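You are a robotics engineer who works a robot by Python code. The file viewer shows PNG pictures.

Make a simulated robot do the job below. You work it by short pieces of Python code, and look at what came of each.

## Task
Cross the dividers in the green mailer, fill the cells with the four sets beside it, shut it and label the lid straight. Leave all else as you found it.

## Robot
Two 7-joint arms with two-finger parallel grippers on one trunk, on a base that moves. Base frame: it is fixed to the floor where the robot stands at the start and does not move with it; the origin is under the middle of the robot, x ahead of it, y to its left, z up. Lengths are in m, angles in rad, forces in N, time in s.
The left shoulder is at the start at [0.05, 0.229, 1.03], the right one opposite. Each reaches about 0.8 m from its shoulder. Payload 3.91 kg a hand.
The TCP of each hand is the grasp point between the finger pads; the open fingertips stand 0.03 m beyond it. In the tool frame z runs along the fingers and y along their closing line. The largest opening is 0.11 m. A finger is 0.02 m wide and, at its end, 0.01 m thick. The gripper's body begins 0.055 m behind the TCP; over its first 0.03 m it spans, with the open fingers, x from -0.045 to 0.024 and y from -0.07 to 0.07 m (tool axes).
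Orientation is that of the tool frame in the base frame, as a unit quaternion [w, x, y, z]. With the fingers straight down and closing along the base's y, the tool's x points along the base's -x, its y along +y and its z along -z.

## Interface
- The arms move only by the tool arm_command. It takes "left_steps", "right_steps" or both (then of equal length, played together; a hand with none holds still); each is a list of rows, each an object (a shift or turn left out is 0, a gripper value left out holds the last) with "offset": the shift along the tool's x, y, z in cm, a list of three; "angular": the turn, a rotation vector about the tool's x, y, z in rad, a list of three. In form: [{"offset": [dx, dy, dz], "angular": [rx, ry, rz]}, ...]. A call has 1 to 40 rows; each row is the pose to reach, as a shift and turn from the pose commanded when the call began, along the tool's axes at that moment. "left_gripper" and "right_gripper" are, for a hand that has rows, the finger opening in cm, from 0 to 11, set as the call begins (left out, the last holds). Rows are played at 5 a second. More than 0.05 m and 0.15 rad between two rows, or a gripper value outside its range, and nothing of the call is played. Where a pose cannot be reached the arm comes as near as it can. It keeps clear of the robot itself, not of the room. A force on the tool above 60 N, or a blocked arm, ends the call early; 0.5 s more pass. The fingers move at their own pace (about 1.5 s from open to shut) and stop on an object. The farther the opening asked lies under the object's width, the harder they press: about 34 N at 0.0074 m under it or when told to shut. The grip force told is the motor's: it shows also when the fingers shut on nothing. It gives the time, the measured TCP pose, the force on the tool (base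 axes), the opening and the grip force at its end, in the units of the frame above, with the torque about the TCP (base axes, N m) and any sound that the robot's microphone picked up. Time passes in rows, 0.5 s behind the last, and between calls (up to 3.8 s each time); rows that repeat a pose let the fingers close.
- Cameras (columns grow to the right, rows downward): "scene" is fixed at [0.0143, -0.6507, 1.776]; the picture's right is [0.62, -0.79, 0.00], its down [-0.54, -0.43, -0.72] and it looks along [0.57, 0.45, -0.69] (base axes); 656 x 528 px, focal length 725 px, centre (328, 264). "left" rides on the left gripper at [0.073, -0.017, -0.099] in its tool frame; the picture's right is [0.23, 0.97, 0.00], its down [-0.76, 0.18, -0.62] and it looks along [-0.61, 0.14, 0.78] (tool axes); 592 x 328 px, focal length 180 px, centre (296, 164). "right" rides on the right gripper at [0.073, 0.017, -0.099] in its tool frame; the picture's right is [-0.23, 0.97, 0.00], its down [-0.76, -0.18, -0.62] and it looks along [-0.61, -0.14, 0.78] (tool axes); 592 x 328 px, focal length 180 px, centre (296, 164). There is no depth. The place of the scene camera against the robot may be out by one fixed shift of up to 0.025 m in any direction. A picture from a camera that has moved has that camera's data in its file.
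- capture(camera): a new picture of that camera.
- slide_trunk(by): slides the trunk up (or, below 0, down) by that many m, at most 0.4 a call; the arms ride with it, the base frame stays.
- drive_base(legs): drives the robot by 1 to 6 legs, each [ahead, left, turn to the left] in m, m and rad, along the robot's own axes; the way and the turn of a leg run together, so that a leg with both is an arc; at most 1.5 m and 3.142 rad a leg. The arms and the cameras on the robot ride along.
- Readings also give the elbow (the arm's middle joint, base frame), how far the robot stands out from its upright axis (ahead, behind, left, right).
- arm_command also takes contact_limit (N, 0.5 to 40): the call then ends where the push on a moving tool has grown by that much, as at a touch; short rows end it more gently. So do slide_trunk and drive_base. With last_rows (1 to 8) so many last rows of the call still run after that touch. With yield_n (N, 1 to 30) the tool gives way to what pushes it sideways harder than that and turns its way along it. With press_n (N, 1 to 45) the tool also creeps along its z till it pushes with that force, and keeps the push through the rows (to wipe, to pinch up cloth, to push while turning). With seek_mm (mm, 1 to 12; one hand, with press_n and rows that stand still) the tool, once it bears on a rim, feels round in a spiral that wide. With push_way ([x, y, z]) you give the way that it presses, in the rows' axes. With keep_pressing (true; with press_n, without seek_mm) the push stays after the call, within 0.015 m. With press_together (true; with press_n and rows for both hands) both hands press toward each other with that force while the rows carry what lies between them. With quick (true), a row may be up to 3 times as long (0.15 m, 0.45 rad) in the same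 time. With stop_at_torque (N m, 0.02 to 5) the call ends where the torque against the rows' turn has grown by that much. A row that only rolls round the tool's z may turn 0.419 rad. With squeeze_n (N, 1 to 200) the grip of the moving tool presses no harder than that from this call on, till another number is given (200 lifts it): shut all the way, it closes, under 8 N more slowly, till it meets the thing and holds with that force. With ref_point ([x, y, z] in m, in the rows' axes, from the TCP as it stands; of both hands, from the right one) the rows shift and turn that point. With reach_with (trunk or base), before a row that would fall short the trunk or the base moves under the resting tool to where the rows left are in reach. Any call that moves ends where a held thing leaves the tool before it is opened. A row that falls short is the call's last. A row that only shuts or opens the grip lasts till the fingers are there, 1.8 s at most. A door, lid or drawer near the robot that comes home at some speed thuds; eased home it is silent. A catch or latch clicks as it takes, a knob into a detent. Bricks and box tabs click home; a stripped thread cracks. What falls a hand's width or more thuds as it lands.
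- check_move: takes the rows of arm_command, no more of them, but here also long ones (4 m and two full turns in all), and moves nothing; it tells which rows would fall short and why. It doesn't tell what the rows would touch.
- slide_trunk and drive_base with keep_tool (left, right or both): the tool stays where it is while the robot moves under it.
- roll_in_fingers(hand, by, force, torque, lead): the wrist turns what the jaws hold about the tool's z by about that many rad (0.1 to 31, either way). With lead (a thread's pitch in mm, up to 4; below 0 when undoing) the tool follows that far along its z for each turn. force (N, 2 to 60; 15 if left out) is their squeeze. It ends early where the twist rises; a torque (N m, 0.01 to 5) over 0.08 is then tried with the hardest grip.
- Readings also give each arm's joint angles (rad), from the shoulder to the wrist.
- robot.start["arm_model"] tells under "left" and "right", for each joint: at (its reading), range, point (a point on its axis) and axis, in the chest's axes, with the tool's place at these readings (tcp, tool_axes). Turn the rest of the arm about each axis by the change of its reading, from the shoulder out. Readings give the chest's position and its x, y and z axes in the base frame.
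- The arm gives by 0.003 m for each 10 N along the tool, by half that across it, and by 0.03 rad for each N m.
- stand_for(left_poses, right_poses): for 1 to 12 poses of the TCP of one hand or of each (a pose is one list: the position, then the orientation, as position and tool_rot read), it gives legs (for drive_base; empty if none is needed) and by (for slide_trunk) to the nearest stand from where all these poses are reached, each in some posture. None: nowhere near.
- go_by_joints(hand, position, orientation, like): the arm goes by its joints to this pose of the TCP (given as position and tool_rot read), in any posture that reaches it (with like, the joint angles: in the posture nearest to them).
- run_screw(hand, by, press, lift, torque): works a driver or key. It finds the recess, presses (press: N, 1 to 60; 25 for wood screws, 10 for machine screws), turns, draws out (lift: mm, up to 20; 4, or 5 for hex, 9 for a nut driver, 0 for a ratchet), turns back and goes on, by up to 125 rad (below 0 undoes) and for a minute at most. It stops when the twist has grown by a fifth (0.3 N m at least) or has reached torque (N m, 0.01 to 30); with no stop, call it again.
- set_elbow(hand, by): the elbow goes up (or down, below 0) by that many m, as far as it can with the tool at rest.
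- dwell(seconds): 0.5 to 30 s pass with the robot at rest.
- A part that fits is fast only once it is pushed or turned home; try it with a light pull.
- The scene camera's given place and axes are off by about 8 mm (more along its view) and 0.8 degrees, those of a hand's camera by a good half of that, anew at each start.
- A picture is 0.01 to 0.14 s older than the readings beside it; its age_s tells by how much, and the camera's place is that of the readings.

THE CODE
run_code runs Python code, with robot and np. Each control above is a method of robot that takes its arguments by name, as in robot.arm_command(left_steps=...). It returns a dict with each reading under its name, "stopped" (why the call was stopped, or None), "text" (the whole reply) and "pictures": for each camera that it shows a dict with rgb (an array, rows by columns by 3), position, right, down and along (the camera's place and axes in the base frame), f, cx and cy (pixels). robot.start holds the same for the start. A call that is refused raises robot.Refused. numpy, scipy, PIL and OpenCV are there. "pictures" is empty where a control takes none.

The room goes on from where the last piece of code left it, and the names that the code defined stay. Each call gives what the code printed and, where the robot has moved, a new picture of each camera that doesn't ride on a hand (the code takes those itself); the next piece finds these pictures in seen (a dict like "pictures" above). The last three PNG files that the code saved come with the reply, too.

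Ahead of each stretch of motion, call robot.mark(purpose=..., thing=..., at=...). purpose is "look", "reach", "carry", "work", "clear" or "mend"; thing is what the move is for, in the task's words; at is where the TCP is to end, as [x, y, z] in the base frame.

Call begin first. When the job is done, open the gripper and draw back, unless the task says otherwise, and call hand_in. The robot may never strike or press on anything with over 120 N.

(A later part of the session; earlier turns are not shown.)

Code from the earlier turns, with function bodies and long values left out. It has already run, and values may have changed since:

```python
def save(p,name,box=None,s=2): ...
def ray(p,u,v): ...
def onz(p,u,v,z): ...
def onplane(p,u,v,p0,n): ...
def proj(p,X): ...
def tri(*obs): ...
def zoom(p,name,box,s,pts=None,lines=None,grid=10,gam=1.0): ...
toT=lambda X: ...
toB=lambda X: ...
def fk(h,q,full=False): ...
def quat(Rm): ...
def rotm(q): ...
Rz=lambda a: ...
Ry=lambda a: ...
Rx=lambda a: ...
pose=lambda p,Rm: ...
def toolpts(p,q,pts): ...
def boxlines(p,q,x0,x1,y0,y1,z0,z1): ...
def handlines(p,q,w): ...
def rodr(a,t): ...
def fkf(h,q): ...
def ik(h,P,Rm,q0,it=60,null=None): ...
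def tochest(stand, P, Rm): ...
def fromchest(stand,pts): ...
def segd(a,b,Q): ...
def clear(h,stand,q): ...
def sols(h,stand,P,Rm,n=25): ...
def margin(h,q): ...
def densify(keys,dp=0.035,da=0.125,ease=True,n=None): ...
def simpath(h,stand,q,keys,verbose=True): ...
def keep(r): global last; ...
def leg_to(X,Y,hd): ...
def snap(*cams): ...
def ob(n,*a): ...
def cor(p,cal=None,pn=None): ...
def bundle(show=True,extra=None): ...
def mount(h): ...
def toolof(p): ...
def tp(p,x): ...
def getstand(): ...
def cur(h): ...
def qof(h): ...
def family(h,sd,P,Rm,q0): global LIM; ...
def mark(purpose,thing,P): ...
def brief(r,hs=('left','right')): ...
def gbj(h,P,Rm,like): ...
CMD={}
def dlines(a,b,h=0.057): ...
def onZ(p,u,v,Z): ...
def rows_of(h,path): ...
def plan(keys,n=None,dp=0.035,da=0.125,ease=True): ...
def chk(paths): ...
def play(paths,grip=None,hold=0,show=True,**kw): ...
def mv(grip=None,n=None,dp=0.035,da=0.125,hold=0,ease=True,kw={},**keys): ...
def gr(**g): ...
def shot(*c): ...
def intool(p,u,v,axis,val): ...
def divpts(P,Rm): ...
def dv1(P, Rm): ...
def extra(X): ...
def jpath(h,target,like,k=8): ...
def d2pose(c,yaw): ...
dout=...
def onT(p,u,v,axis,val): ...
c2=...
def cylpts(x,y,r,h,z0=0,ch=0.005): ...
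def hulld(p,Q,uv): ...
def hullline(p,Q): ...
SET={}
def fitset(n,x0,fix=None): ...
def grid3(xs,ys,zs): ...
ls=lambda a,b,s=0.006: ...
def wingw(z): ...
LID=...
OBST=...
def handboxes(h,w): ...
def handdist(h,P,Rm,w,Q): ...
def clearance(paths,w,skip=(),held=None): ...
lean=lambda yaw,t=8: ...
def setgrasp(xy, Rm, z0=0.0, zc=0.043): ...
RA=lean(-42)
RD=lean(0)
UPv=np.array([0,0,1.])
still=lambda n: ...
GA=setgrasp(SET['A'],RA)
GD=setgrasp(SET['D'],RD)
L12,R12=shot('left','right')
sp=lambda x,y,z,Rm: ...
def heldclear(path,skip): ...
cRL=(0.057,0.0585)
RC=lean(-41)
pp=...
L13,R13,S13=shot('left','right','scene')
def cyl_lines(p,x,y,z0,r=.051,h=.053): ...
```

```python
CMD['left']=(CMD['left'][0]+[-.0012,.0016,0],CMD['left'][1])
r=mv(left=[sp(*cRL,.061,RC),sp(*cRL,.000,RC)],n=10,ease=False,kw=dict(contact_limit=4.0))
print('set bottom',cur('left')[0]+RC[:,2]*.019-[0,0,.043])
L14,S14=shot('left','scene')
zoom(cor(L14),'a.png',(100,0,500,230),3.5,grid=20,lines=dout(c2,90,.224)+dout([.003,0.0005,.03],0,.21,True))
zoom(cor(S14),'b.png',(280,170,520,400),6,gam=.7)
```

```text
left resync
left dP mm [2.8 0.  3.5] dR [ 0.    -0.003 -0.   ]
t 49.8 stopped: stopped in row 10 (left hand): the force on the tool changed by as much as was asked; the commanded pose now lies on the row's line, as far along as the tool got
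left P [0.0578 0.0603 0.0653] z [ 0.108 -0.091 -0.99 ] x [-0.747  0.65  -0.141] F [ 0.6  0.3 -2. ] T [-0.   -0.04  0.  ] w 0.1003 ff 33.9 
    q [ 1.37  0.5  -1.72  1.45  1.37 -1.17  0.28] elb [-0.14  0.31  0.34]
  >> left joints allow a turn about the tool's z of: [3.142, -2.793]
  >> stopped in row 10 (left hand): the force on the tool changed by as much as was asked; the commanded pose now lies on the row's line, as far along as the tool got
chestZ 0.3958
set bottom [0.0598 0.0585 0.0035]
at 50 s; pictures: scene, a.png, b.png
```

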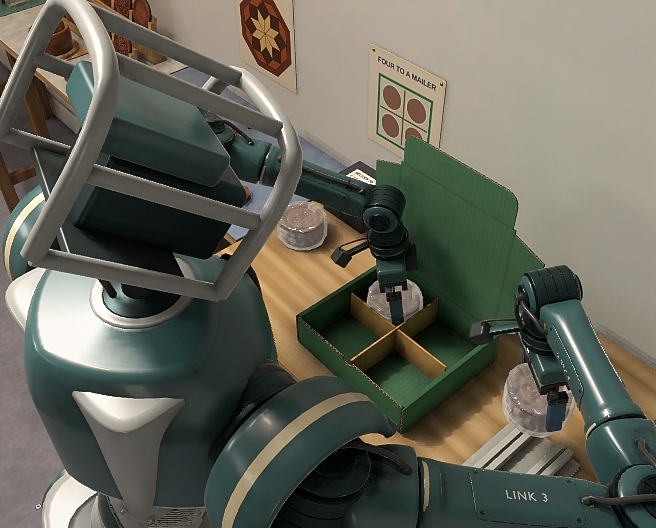

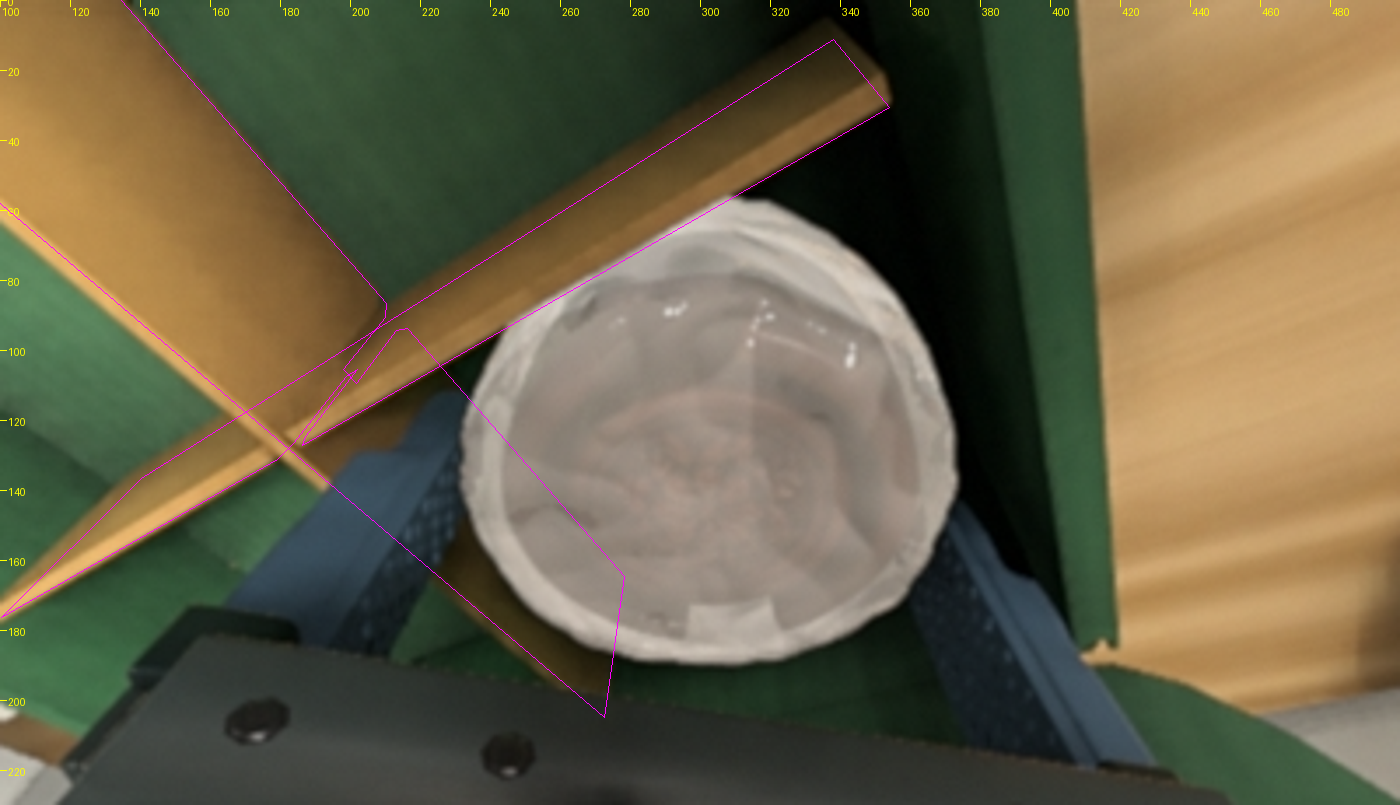

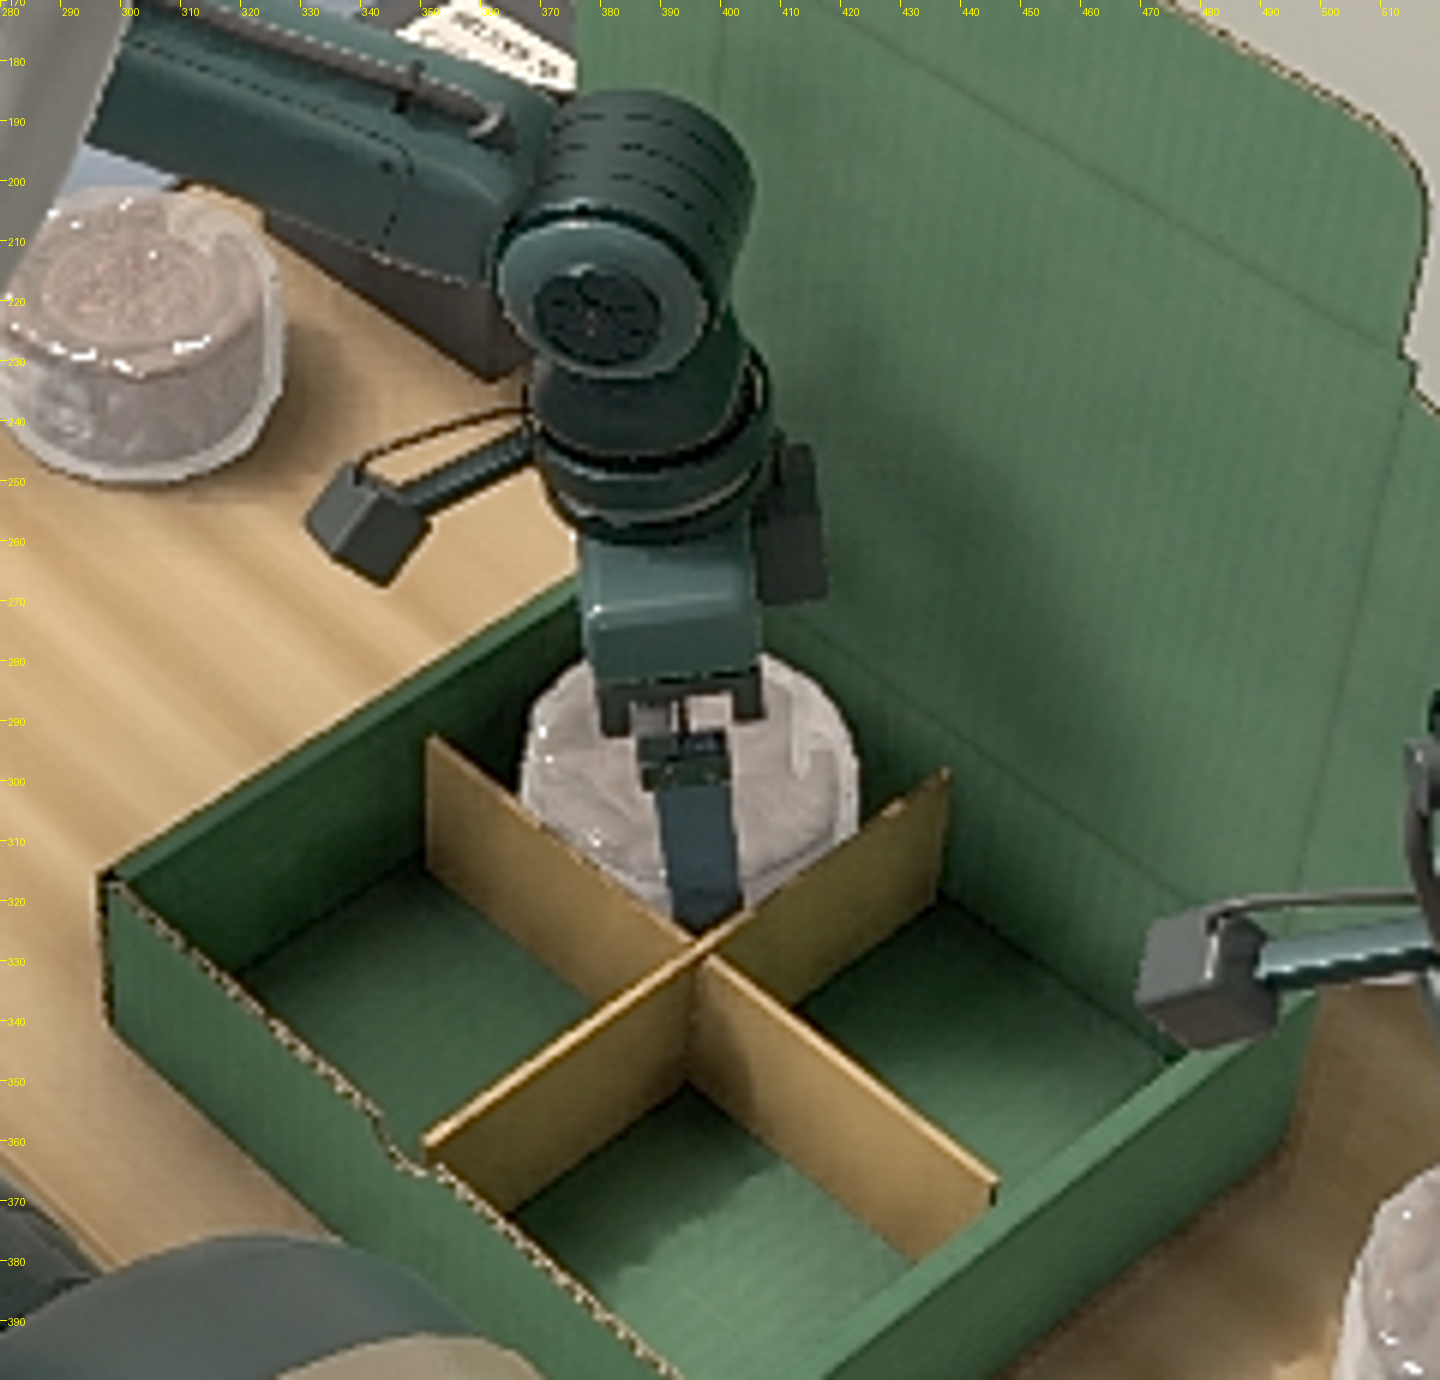

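```python
del OBST['A']; del OBST['D']; OBST['A']=cylpts(.0585,.0585,.051,.053,.003)
RB=lean(0); GB=setgrasp(SET['B'],RB); cRR=(0.057,-0.0575)
RCr=lean(-42)
PL=CMD['left'][0]; RL_=CMD['left'][1]
p0=still(3); p0['left']+=densify([CMD['left'],(PL+[-.001,0,.035],RL_)],n=2,ease=False); p0['right']+=[CMD['right']]*2
sv=dict(CMD); CMD['left']=p0['left'][-1]
p1=plan(dict(left=[(PL+[-.015,.03,.07],RL_),(np.array([.03,.22,.135]),lean(-25)),(GB+UPv*.055,RB)],
             right=[sp(.022,-.16,.09,lean(-40)),sp(.042,-.075,.088,RCr),sp(.055,-.058,.078,RCr),sp(*cRR,.066,RCr)]))
CMD.update(sv); pp={h:p0[h]+p1[h] for h in p1}
r=chk(pp); clearance(p1,.104); heldclear(pp['right'],'')
print([round(float(np.linalg.norm(a[0]-b[0])),2) for a,b in zip(pp['left'],pp['right'])])
clearance({'right':[sp(*cRR,z,RCr) for z in (.05,.03,.01,.003)]},.101)
```

```text
check 16 rows: every row is in reach
left clear mm(row): {'lid': (7.8, 1), 'box': (18.0, 1), 'cross': (26.9, 1), 'disp': (49.7, 11), 'B': (33.4, 11), 'A': (29.4, 1)}
right clear mm(row): {'lid': (3.4, 11), 'box': (33.0, 11), 'cross': (39.2, 11), 'A': (48.6, 11)}
  held: {'lid': (4.5, 16), 'box': (4.5, 16), 'cross': (8.5, 16), 'A': (20.5, 16)}
[0.34, 0.34, 0.34, 0.34, 0.34, 0.33, 0.32, 0.33, 0.33, 0.35, 0.35, 0.36, 0.37, 0.38, 0.39, 0.4]
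right clear mm(row): {'lid': (4.4, 3), 'box': (4.3, 3), 'cross': (1.1, 4), 'A': (16.9, 4)}
at 50 s; pictures: scene
```

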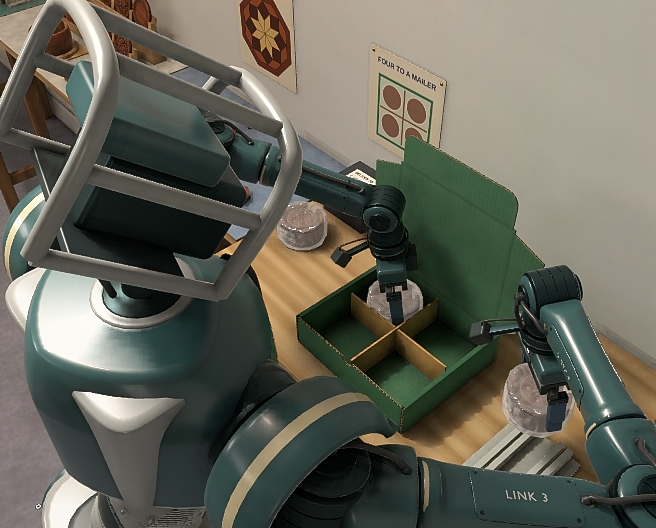

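```python
cRR=(0.057,-0.0592); RCr=lean(-43.5)
CMD['left']=p0['left'][-1]
p1=plan(dict(left=[(PL+[-.015,.03,.07],RL_),(np.array([.03,.22,.135]),lean(-25)),(GB+UPv*.055,RB)],
             right=[sp(.022,-.16,.09,lean(-40)),sp(.042,-.075,.088,RCr),sp(.055,-.0595,.078,RCr),sp(*cRR,.066,RCr)]))
CMD.update(sv); pp={h:p0[h]+p1[h] for h in p1}
mark('carry','set',sp(*cRR,.003,RCr)[0])
play(pp,{'left':10.5})
L15,R15,S15=shot('left','right','scene')
zoom(cor(L15),'a.png',(170,0,430,220),5,lines=cyl_lines(L15,*SET['B'],0))
zoom(cor(R15),'b.png',(100,0,500,230),3.5,grid=20,lines=cyl_lines(R15,*cRR,.066)+dout(c2,90,.224)+dout([.003,0.0005,.03],0,.21,True))
zoom(cor(S15),'c.png',(300,200,540,430),6,gam=.7,lines=cyl_lines(S15,*cRR,.066))
```

```text
left dP mm [-1.3 -0.6  2. ] dR [-0.    -0.005  0.002]
right dP mm [-0.8  2.   0.2] dR [-0.005  0.006  0.002]
t 53.7 stopped: None
left P [0.0727 0.3421 0.1188] z [ 0.144 -0.    -0.99 ] x [-0.99  -0.002 -0.144] F [ 0.7 -0.3 -1.2] T [-0.    0.02  0.  ] w 0.1051 ff 0.0 
    q [ 1.44  1.   -1.66  1.36  1.49 -1.22  0.37] elb [-0.24  0.43  0.37]
right P [ 0.0543 -0.0554  0.128 ] z [ 0.095 -0.1   -0.99 ] x [-0.721  0.679 -0.138] F [-0.9 -0.8 -1.4] T [0.02 0.01 0.01] w 0.1 ff 34.5 
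    q [ 1.32  0.12 -1.46  1.25 -1.96  1.61 -1.26] elb [-0.11 -0.3   0.32]
  >> left joints allow a turn about the tool's z of: [3.316, -2.618]
  >> right joints allow a turn about the tool's z of: [4.538, -1.745]
chestZ 0.3975
at 54 s; pictures: scene, a.png, b.png, c.png
```

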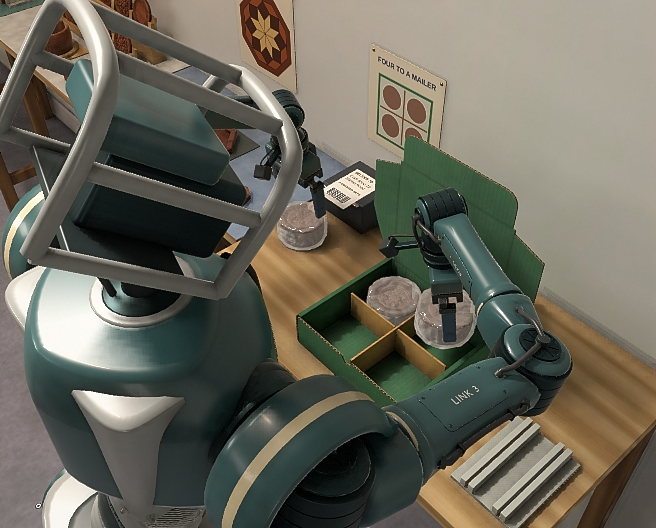

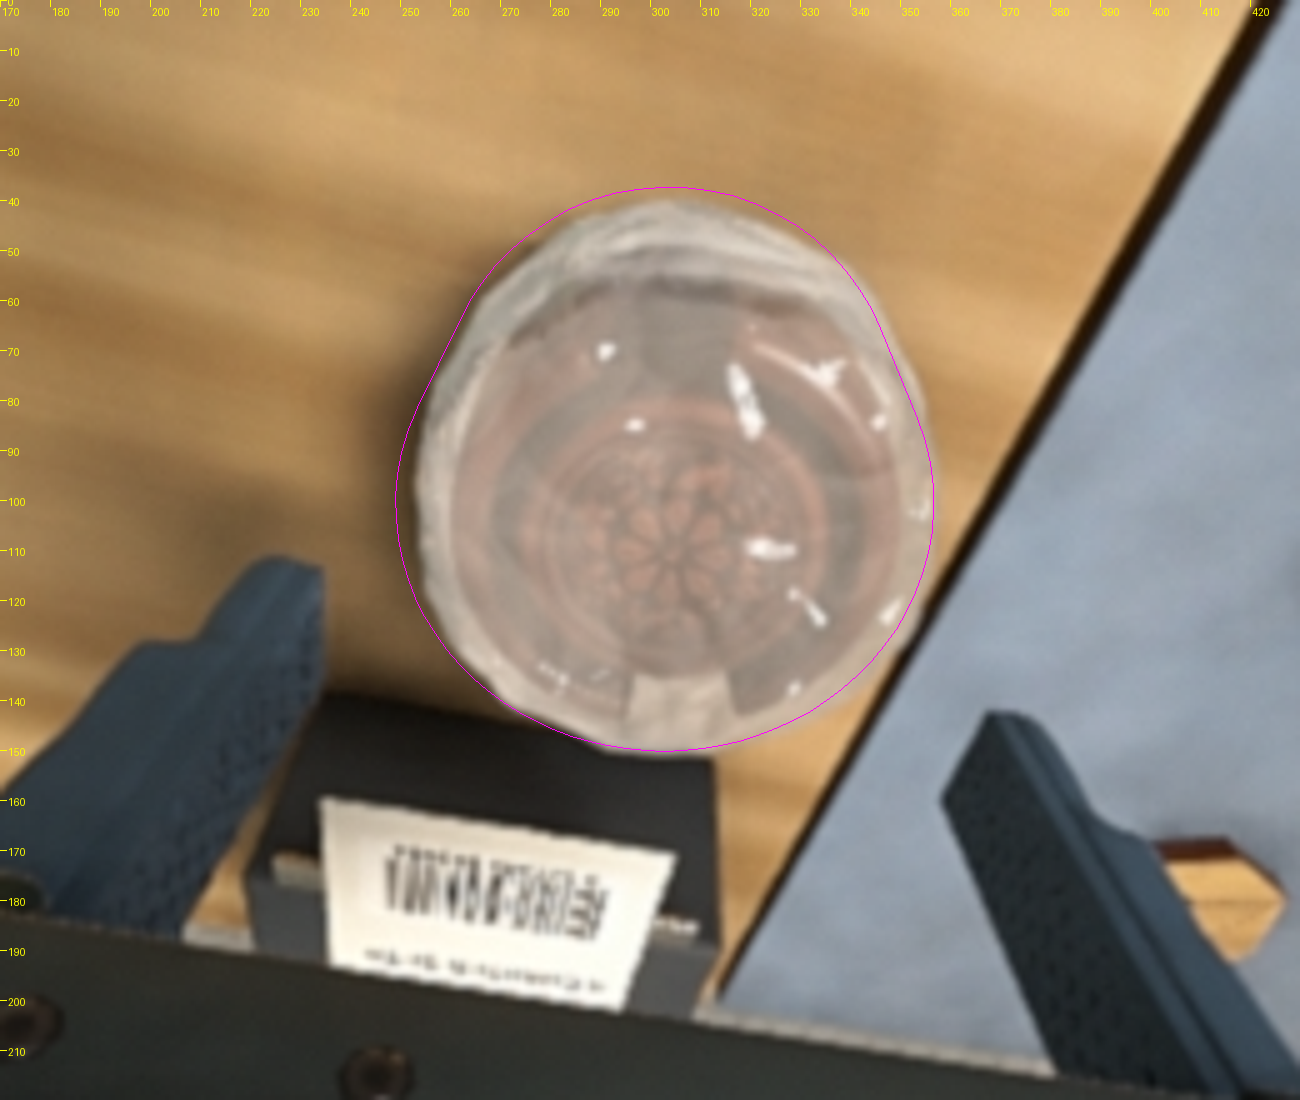

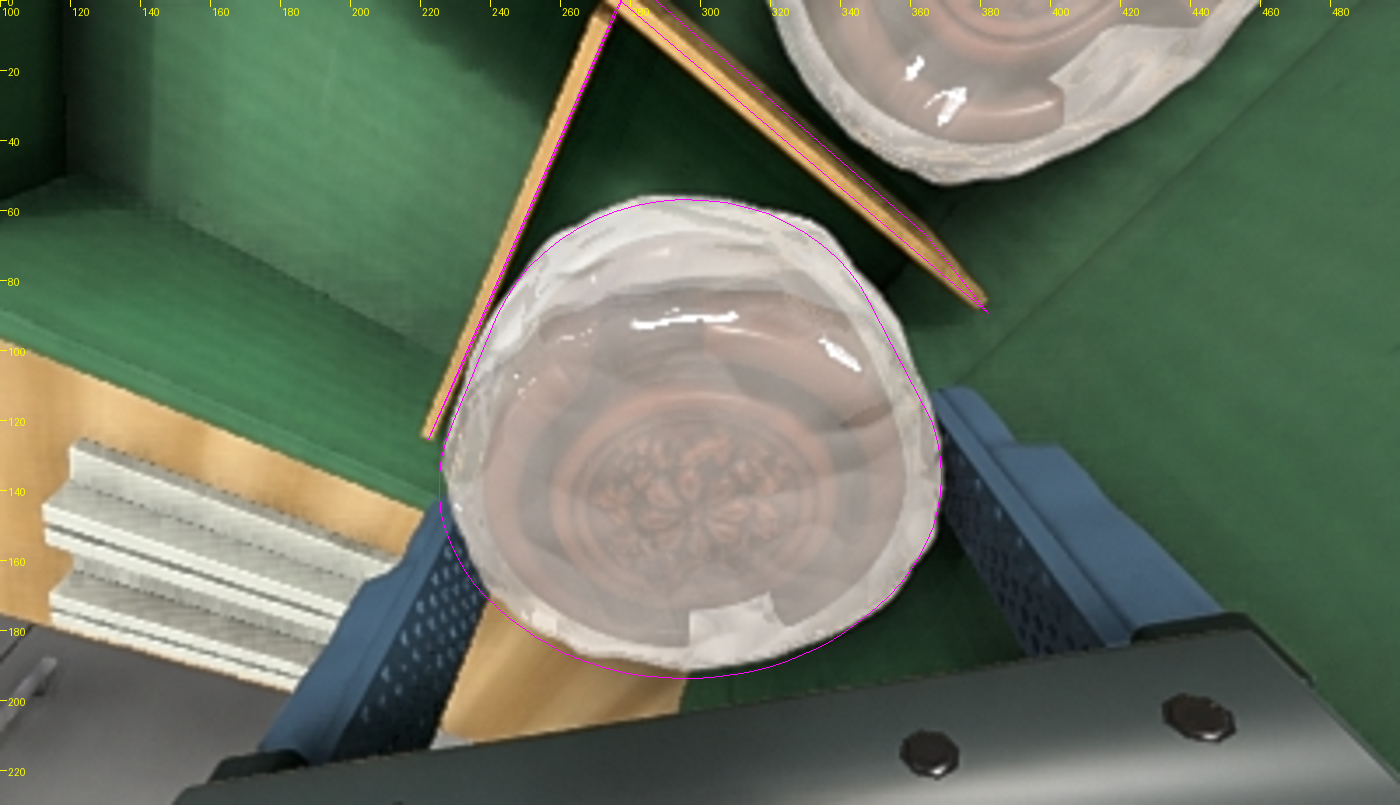

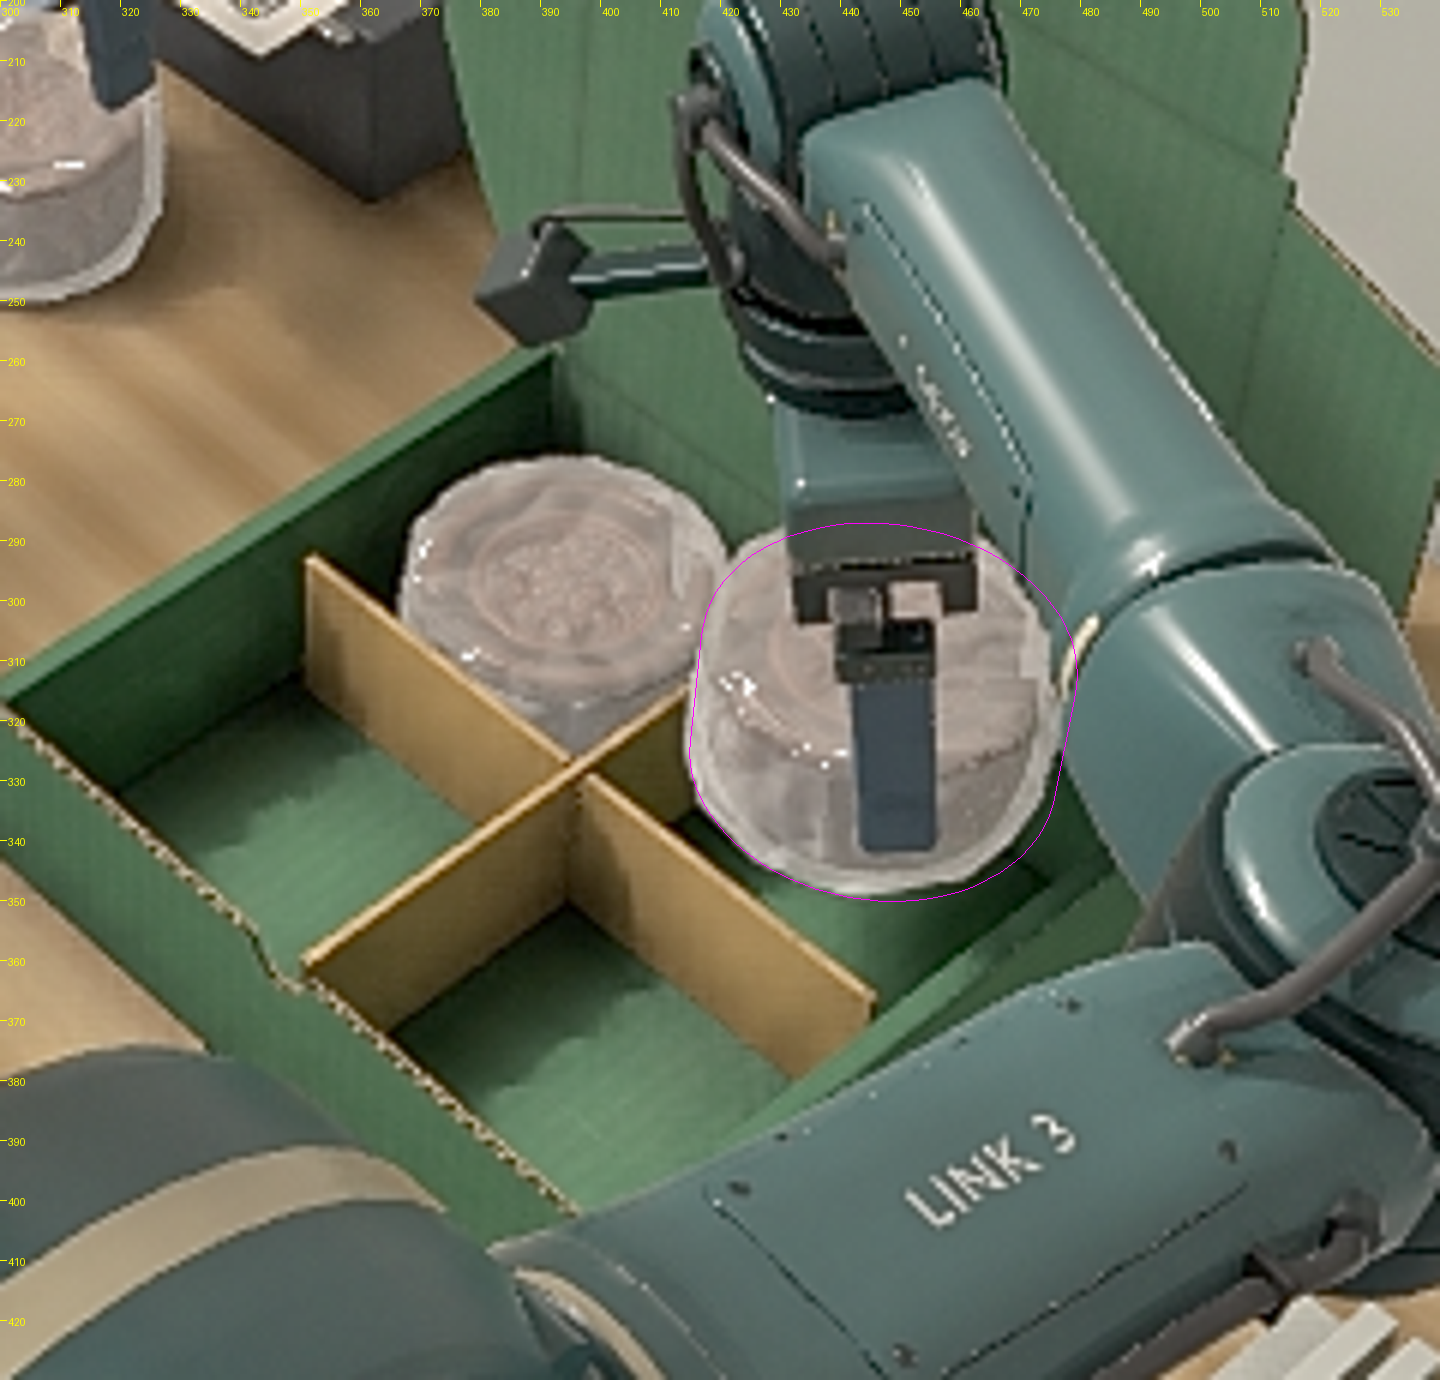

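```python
print(onZ(L15,304,110.5,.047),toT(toolof(L15)[0]),toT(toolof(R15)[0]),CMD['right'][0])
SET['B']=onZ(L15,304,110.5,.047)[:2]+[.0005,0]; GB=setgrasp(SET['B'],RB)
CMD['left']=((cur('left')[0]+toT(toolof(L15)[0]))/2,CMD['left'][1]); CMD['right']=(CMD['right'][0]+[-.0005,.0018,0],CMD['right'][1])
pp=plan(dict(right=[sp(*cRR,.061,RCr),sp(*cRR,.000,RCr)]),n=12,ease=False)
pp['left']=densify([CMD['left'],(GB+UPv*.04,RB),(GB,RB)],n=10,ease=False)+[(GB,RB)]*2
r=play(pp,{'left':11},contact_limit=4.0)
print('set bottom',cur('right')[0]+RCr[:,2]*.019-[0,0,.043],'left',cur('left')[0]-GB)
L16,R16,S16=shot('left','right','scene')
zoom(cor(L16),'a.png',(150,0,450,230),4,grid=20)
zoom(cor(R16),'b.png',(100,0,500,230),3.5,grid=20,lines=dout(c2,90,.224)+dout([.003,0.0005,.03],0,.21,True))
```

```text
[0.0761 0.3443 0.047 ] [0.0724 0.3428 0.1196] [ 0.0545 -0.055   0.1272] [ 0.0551 -0.0574  0.1278]
right dP mm [ 0.9 -0.2  3.1] dR [-0.004  0.001  0.004]
left dP mm [-0.1 -0.2 -1.4] dR [-0.    -0.005  0.002]
t 57.1 stopped: None
right P [ 0.056  -0.0576  0.0649] z [ 0.1  -0.1  -0.99] x [-0.722  0.678 -0.141] F [ 0.5 -1.5  0.4] T [ 0.05 -0.1   0.02] w 0.1 ff 33.8 
    q [ 1.23  0.1  -1.53  1.17 -2.02  1.49 -1.28] elb [-0.12 -0.3   0.29]
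left P [0.0739 0.3442 0.0604] z [ 0.144 -0.    -0.99 ] x [-0.99  -0.002 -0.144] F [ 0.4 -0.5 -1.1] T [-0.02 -0.01 -0.03] w 0.1098 ff 0.1 
    q [ 1.32  0.95 -1.67  1.27  1.47 -1.1   0.35] elb [-0.23  0.41  0.35]
  >> left joints allow a turn about the tool's z of: [3.316, -2.618]
  >> right joints allow a turn about the tool's z of: [4.538, -1.745]
chestZ 0.3975
set bottom [ 0.0579 -0.0594  0.0031] left [-0.0001 -0.0002 -0.0014]
at 57 s; pictures: scene, a.png, b.png
```

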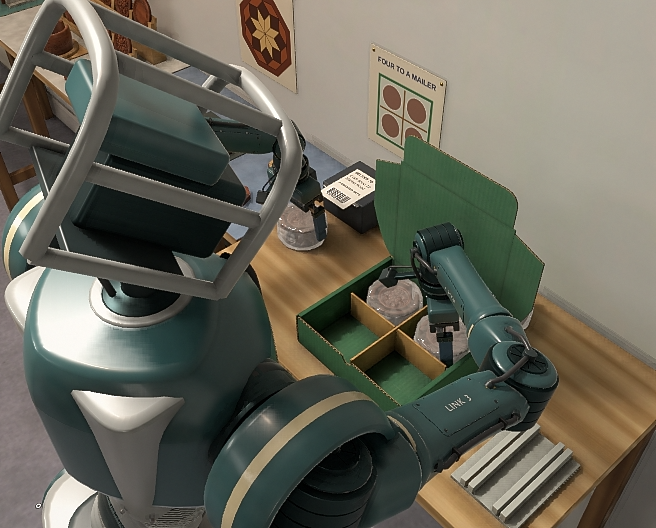

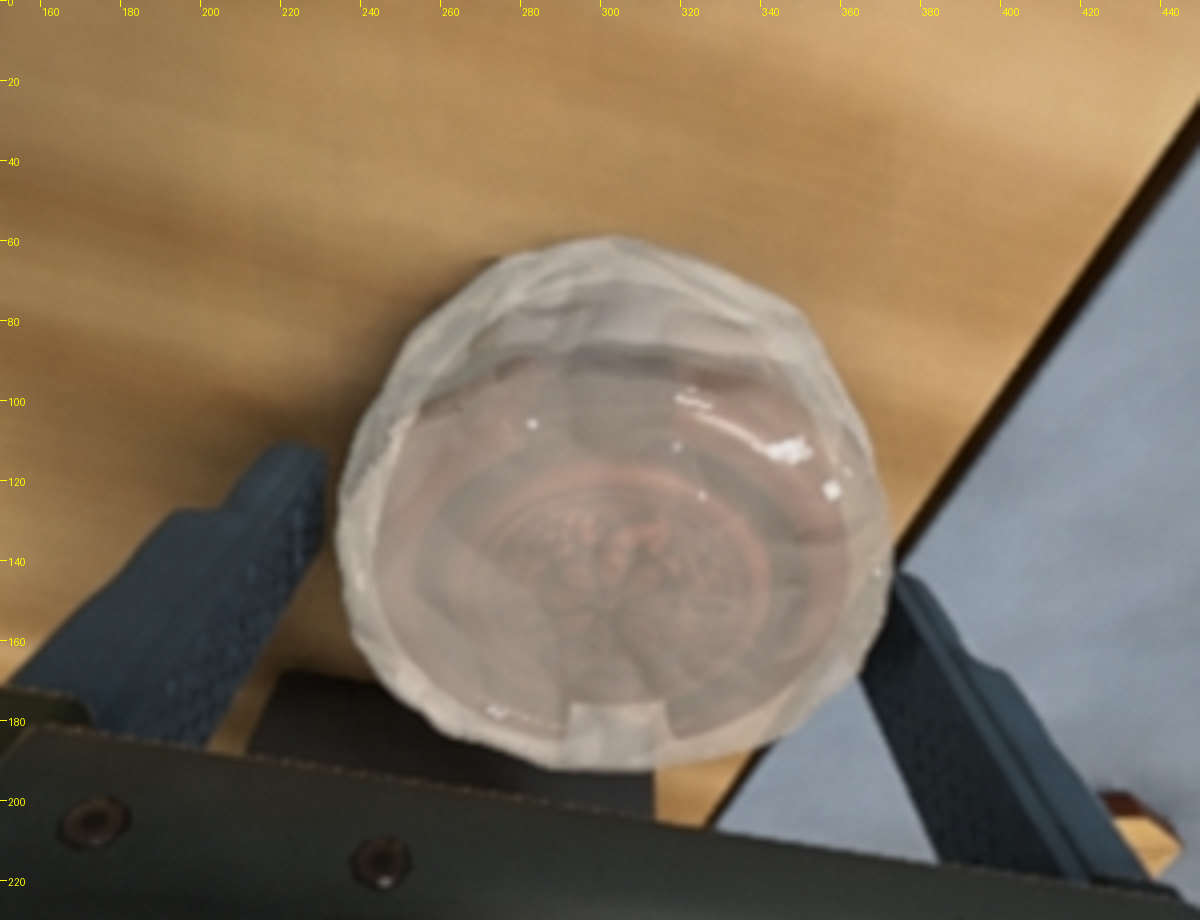

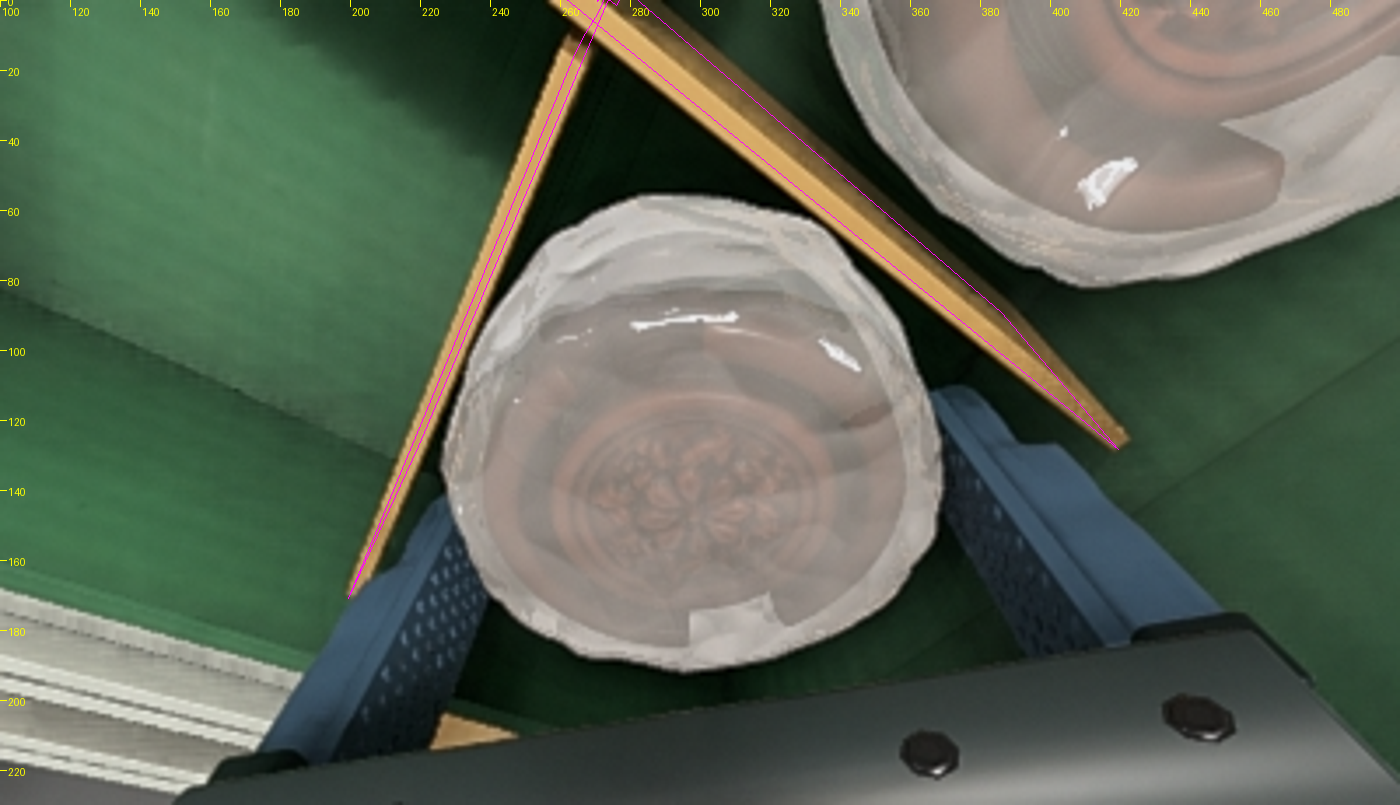

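```python
def ikq3(h,sd,P,Rm,q0,q3):
    Pc,Rc=tochest(sd,P,Rm); q,e=ik(h,Pc,Rc,q0,60)
    for k in range(4): q,e=ik(h,Pc,Rc,q,30,lambda q:np.eye(7)[2]*(q3-q[2])*0.8)
    return q,e
def armclear(h,sd,q,Q):
    p,Rc,pts,axs=fkf(h,q); w=fromchest(sd,pts)
    return min(segd(w[1],w[3],Q)-.055,segd(w[3],w[3]*.5+w[5]*.5,Q)-.047,segd(w[3],w[5],Q)-.036)
for sd in [(-.42,-.12,20,.398),(-.42,-.16,30,.398),(-.42,-.19,40,.398),(-.44,-.21,45,.398),(-.42,-.22,50,.398),(-.44,-.24,55,.398)]:
    kn=np.array(sd[:2])+Rz(sd[2])[:2,:2]@[.2,-.22]
    o=[]
    for t in (22,30):
      for yaw in (-90,-102):
        Rm=lean(yaw,-t); P=setgrasp(SET['C'],Rm)
        for q3 in (-1.45,-1.9):
            q,e=ikq3('right',sd,P,Rm,[1.2,.6,-1.45,1.,-1.5,1.1,-.8],q3)
            o.append('t%d y%d q3%.1f: %s'%(t,yaw,q[2],('%3.0f'%(1000*armclear('right',sd,q,LID)) if e<1e-3 else ' --')))
    print(sd,'knee',kn.round(2),'\n   ',' | '.join(o), q.round(2))
for t in (22,30):
  for yaw in (-90,-102):
    Rm=lean(yaw,-t); clearance({'right':[(setgrasp(SET['C'],Rm),Rm)]},.11)
for t in (22,30):
  for c in ((-.054,.060),(-.055,.062)):
    Rm=lean(-42,-t); print(t,c,end=' '); clearance({'right':[sp(*c,.003,Rm)]},.101)
```

```text
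(-0.42, -0.12, 20, 0.398) knee [-0.16 -0.26] 
    t22 y-90 q3-1.4:  13 | t22 y-90 q3-1.9:  14 | t22 y-102 q3-1.5:   5 | t22 y-102 q3-1.9:   6 | t30 y-90 q3-1.4:  30 | t30 y-90 q3-1.9:  30 | t30 y-102 q3-1.4:  18 | t30 y-102 q3-1.9:  19 [ 1.41  0.6  -1.9   1.16 -1.18  0.69 -0.67]
(-0.42, -0.16, 30, 0.398) knee [-0.14 -0.25] 
    t22 y-90 q3-1.5:  25 | t22 y-90 q3-1.9:  26 | t22 y-102 q3-1.5:  15 | t22 y-102 q3-1.9:  16 | t30 y-90 q3-1.4:  39 | t30 y-90 q3-1.9:  40 | t30 y-102 q3-1.4:  25 | t30 y-102 q3-1.9:  26 [ 1.41  0.8  -1.9   1.31 -1.31  0.63 -0.47]
(-0.42, -0.19, 40, 0.398) knee [-0.13 -0.23] 
    t22 y-90 q3-1.4:  33 | t22 y-90 q3-1.9:  34 | t22 y-102 q3-1.5:  22 | t22 y-102 q3-1.9:  23 | t30 y-90 q3-1.4:  45 | t30 y-90 q3-1.9:  46 | t30 y-102 q3-1.4:  29 | t30 y-102 q3-1.9:  30 [ 1.41  1.01 -1.9   1.45 -1.43  0.59 -0.32]
(-0.44, -0.21, 45, 0.398) knee [-0.14 -0.22] 
    t22 y-90 q3-1.4:  32 | t22 y-90 q3-1.9:  32 | t22 y-102 q3-1.5:  21 | t22 y-102 q3-1.9:  21 | t30 y-90 q3-1.4:  44 | t30 y-90 q3-1.9:  44 | t30 y-102 q3-1.4:  28 | t30 y-102 q3-1.9:  29 [ 1.4   1.07 -1.9   1.4  -1.37  0.58 -0.37]
(-0.42, -0.22, 50, 0.398) knee [-0.12 -0.21] 
    t22 y-90 q3-1.4:  39 | t22 y-90 q3-1.9:  40 | t22 y-102 q3-1.5:  27 | t22 y-102 q3-1.9:  28 | t30 y-90 q3-1.4:  50 | t30 y-90 q3-1.9:  50 | t30 y-102 q3-1.4:  32 | t30 y-102 q3-1.9:  32 [ 1.39  1.21 -1.9   1.56 -1.52  0.55 -0.2 ]
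(-0.44, -0.24, 55, 0.398) knee [-0.15 -0.2 ] 
    t22 y-90 q3-1.4:  37 | t22 y-90 q3-1.9:  37 | t22 y-102 q3-1.5:  25 | t22 y-102 q3-1.9:  25 | t30 y-90 q3-1.4:  48 | t30 y-90 q3-1.9:  48 | t30 y-102 q3-1.4:  31 | t30 y-102 q3-1.9:  31 [ 1.38  1.28 -1.9   1.5  -1.44  0.55 -0.27]
right clear mm(row): {'lid': (25.0, 1), 'box': (26.0, 1), 'wall': (33.5, 1), 'C': (3.5, 1)}
right clear mm(row): {'lid': (17.4, 1), 'box': (23.0, 1), 'wall': (34.9, 1), 'C': (3.2, 1)}
right clear mm(row): {'lid': (25.0, 1), 'box': (26.0, 1), 'wall': (33.5, 1), 'C': (3.5, 1)}
right clear mm(row): {'lid': (15.2, 1), 'box': (21.9, 1), 'wall': (35.5, 1), 'C': (3.2, 1)}
22 (-0.054, 0.06) right clear mm(row): {'box': (6.9, 1), 'cross': (0.7, 1), 'A': (18.7, 1)}
22 (-0.055, 0.062) right clear mm(row): {'box': (5.2, 1), 'cross': (1.1, 1), 'A': (20.6, 1)}
30 (-0.054, 0.06) right clear mm(row): {'lid': (33.9, 1), 'box': (6.2, 1), 'cross': (0.0, 1), 'A': (16.0, 1)}
30 (-0.055, 0.062) right clear mm(row): {'lid': (34.9, 1), 'box': (4.8, 1), 'cross': (0.0, 1), 'A': (17.7, 1)}
at 57 s; pictures: none, as the robot has not moved
```

```python
mark('reach','set',GB)
CMD['left']=(CMD['left'][0]+[0,0,-.0007],CMD['left'][1])
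gr(left=0,right=10.5)
CMD['right']=(CMD['right'][0]+[0.0006,0,0.0022],CMD['right'][1])
OBST['D']=cylpts(.058,-.0594,.051,.053,.003); del OBST['B']
cFR=(-0.0535,-0.0585); RF=lean(-44); RCc=lean(-82,-20)
PR,RR_=CMD['right']
STG=(np.array([0.03,-0.30,0.135]),RCc)
pp=plan(dict(right=[(PR+[-.001,0,.035],RR_),(PR+[-.018,-.02,.07],RR_),(np.array([0.02,-.2,.145]),lean(-62,-6)),STG],
             left=[sp(.075,.343,.045,RB),sp(.03,.29,.088,lean(-8)),sp(-.045,.08,.092,lean(-35)),sp(-.053,-.05,.083,RF),sp(*cFR,.068,RF)]))
r=chk(pp); clearance(pp,.103); heldclear(pp['left'],'')
print([round(float(np.linalg.norm(a[0]-b[0])),2) for a,b in zip(pp['left'],pp['right'])])
clearance({'left':[sp(*cFR,z,RF) for z in (.05,.03,.01,.003)]},.101)
```

```text
left dP mm [-0.1 -0.4 -0.9] dR [ 0.002 -0.005  0.002]
right dP mm [-0.5  0.5  1.2] dR [-0.004  0.001  0.004]
t 58.0 stopped: None
left P [0.0738 0.3439 0.0602] z [ 0.144  0.002 -0.99 ] x [-0.99  -0.002 -0.144] F [-0.1  0.1  0. ] T [-0.06 -0.01  0.01] w 0.0997 ff 33.9 
    q [ 1.32  0.96 -1.67  1.27  1.47 -1.11  0.35] elb [-0.23  0.41  0.35]
right P [ 0.0545 -0.0569  0.063 ] z [ 0.1  -0.1  -0.99] x [-0.722  0.678 -0.141] F [-0.2 -0.1 -0.1] T [-0.    0.02  0.01] w 0.1051 ff 0.1 
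    q [ 1.23  0.1  -1.53  1.17 -2.02  1.49 -1.28] elb [-0.12 -0.29  0.29]
  >> left_mean force: [-0.2, -0.04, 0.04]
  >> right_mean force: [-0.1, -0.22, 0.45]
  >> left joints allow a turn about the tool's z of: [3.316, -2.618]
  >> right joints allow a turn about the tool's z of: [4.538, -1.745]
chestZ 0.3974
check 16 rows: every row is in reach
right clear mm(row): {'lid': (2.8, 1), 'box': (3.4, 1), 'cross': (5.2, 1), 'A': (23.9, 1), 'D': (0.3, 1)}
left clear mm(row): {'box': (33.3, 16), 'cross': (41.6, 16), 'disp': (49.4, 1)}
  held: {'box': (8.1, 16), 'cross': (11.4, 16), 'disp': (7.8, 1), 'A': (36.9, 11), 'D': (18.8, 16)}
[0.4, 0.4, 0.39, 0.37, 0.36, 0.35, 0.35, 0.34, 0.33, 0.32, 0.31, 0.29, 0.27, 0.26, 0.26, 0.26]
left clear mm(row): {'box': (3.6, 4), 'cross': (2.7, 4), 'A': (44.9, 4), 'D': (21.1, 3)}
at 58 s; pictures: scene
```

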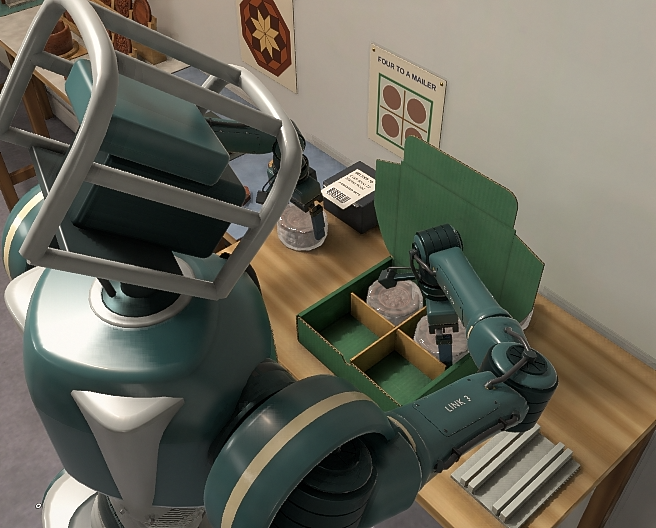

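```python
CMD['right']=(np.array([0.0549,-0.0572,0.0625]),CMD['right'][1]); PR,RR_=CMD['right']
pp=plan(dict(right=[(PR+[-.0005,0,.035],RR_),(PR+[-.018,-.02,.07],RR_),(np.array([0.02,-.2,.145]),lean(-62,-6)),STG],
             left=[sp(.068,.342,.04,RB),sp(.025,.29,.088,lean(-8)),sp(-.045,.08,.092,lean(-35)),sp(-.053,-.05,.083,RF),sp(*cFR,.069,RF)]))
mark('carry','set',sp(*cFR,.003,RF)[0])
play(pp)
L17,R17,S17=shot('left','right','scene')
zoom(cor(L17),'a.png',(100,0,500,230),3.5,grid=20,lines=cyl_lines(L17,*cFR,.069)+dout(c2,90,.224)+dout([.003,0.0005,.03],0,.21,True))
zoom(cor(S17),'b.png',(280,230,520,440),6,gam=.7,lines=cyl_lines(S17,*cFR,.069))
zoom(cor(R17),'c.png',(0,0,592,328),2.5,grid=50,lines=cyl_lines(R17,*SET['C'],0))
```

```text
right dP mm [ 0.8 -0.8 -0.1] dR [-0.008  0.006  0.002]
left dP mm [-0.3  0.1 -0.7] dR [0.001 0.002 0.003]
t 61.8 stopped: None
right P [ 0.0308 -0.3008  0.1349] z [-0.054  0.331 -0.942] x [-0.131  0.933  0.336] F [ 0.2  0.6 -0.2] T [ 0.   -0.02  0.01] w 0.1051 ff 0.1 
    q [ 1.1   0.9  -1.14  1.54 -1.54  1.47 -1.13] elb [-0.22 -0.52  0.31]
left P [-0.0557 -0.0566  0.1301] z [ 0.099 -0.096 -0.991] x [-0.714  0.686 -0.137] F [-0.1 -1.2 -1.2] T [0.03 0.02 0.02] w 0.0997 ff 34.2 
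    q [ 1.46  0.33 -1.69  1.81  1.34 -1.35  0.74] elb [-0.12  0.26  0.36]
  >> left joints allow a turn about the tool's z of: [3.665, -2.618]
  >> right joints allow a turn about the tool's z of: [4.014, -1.745]
chestZ 0.3932
at 62 s; pictures: scene, a.png, b.png, c.png
```

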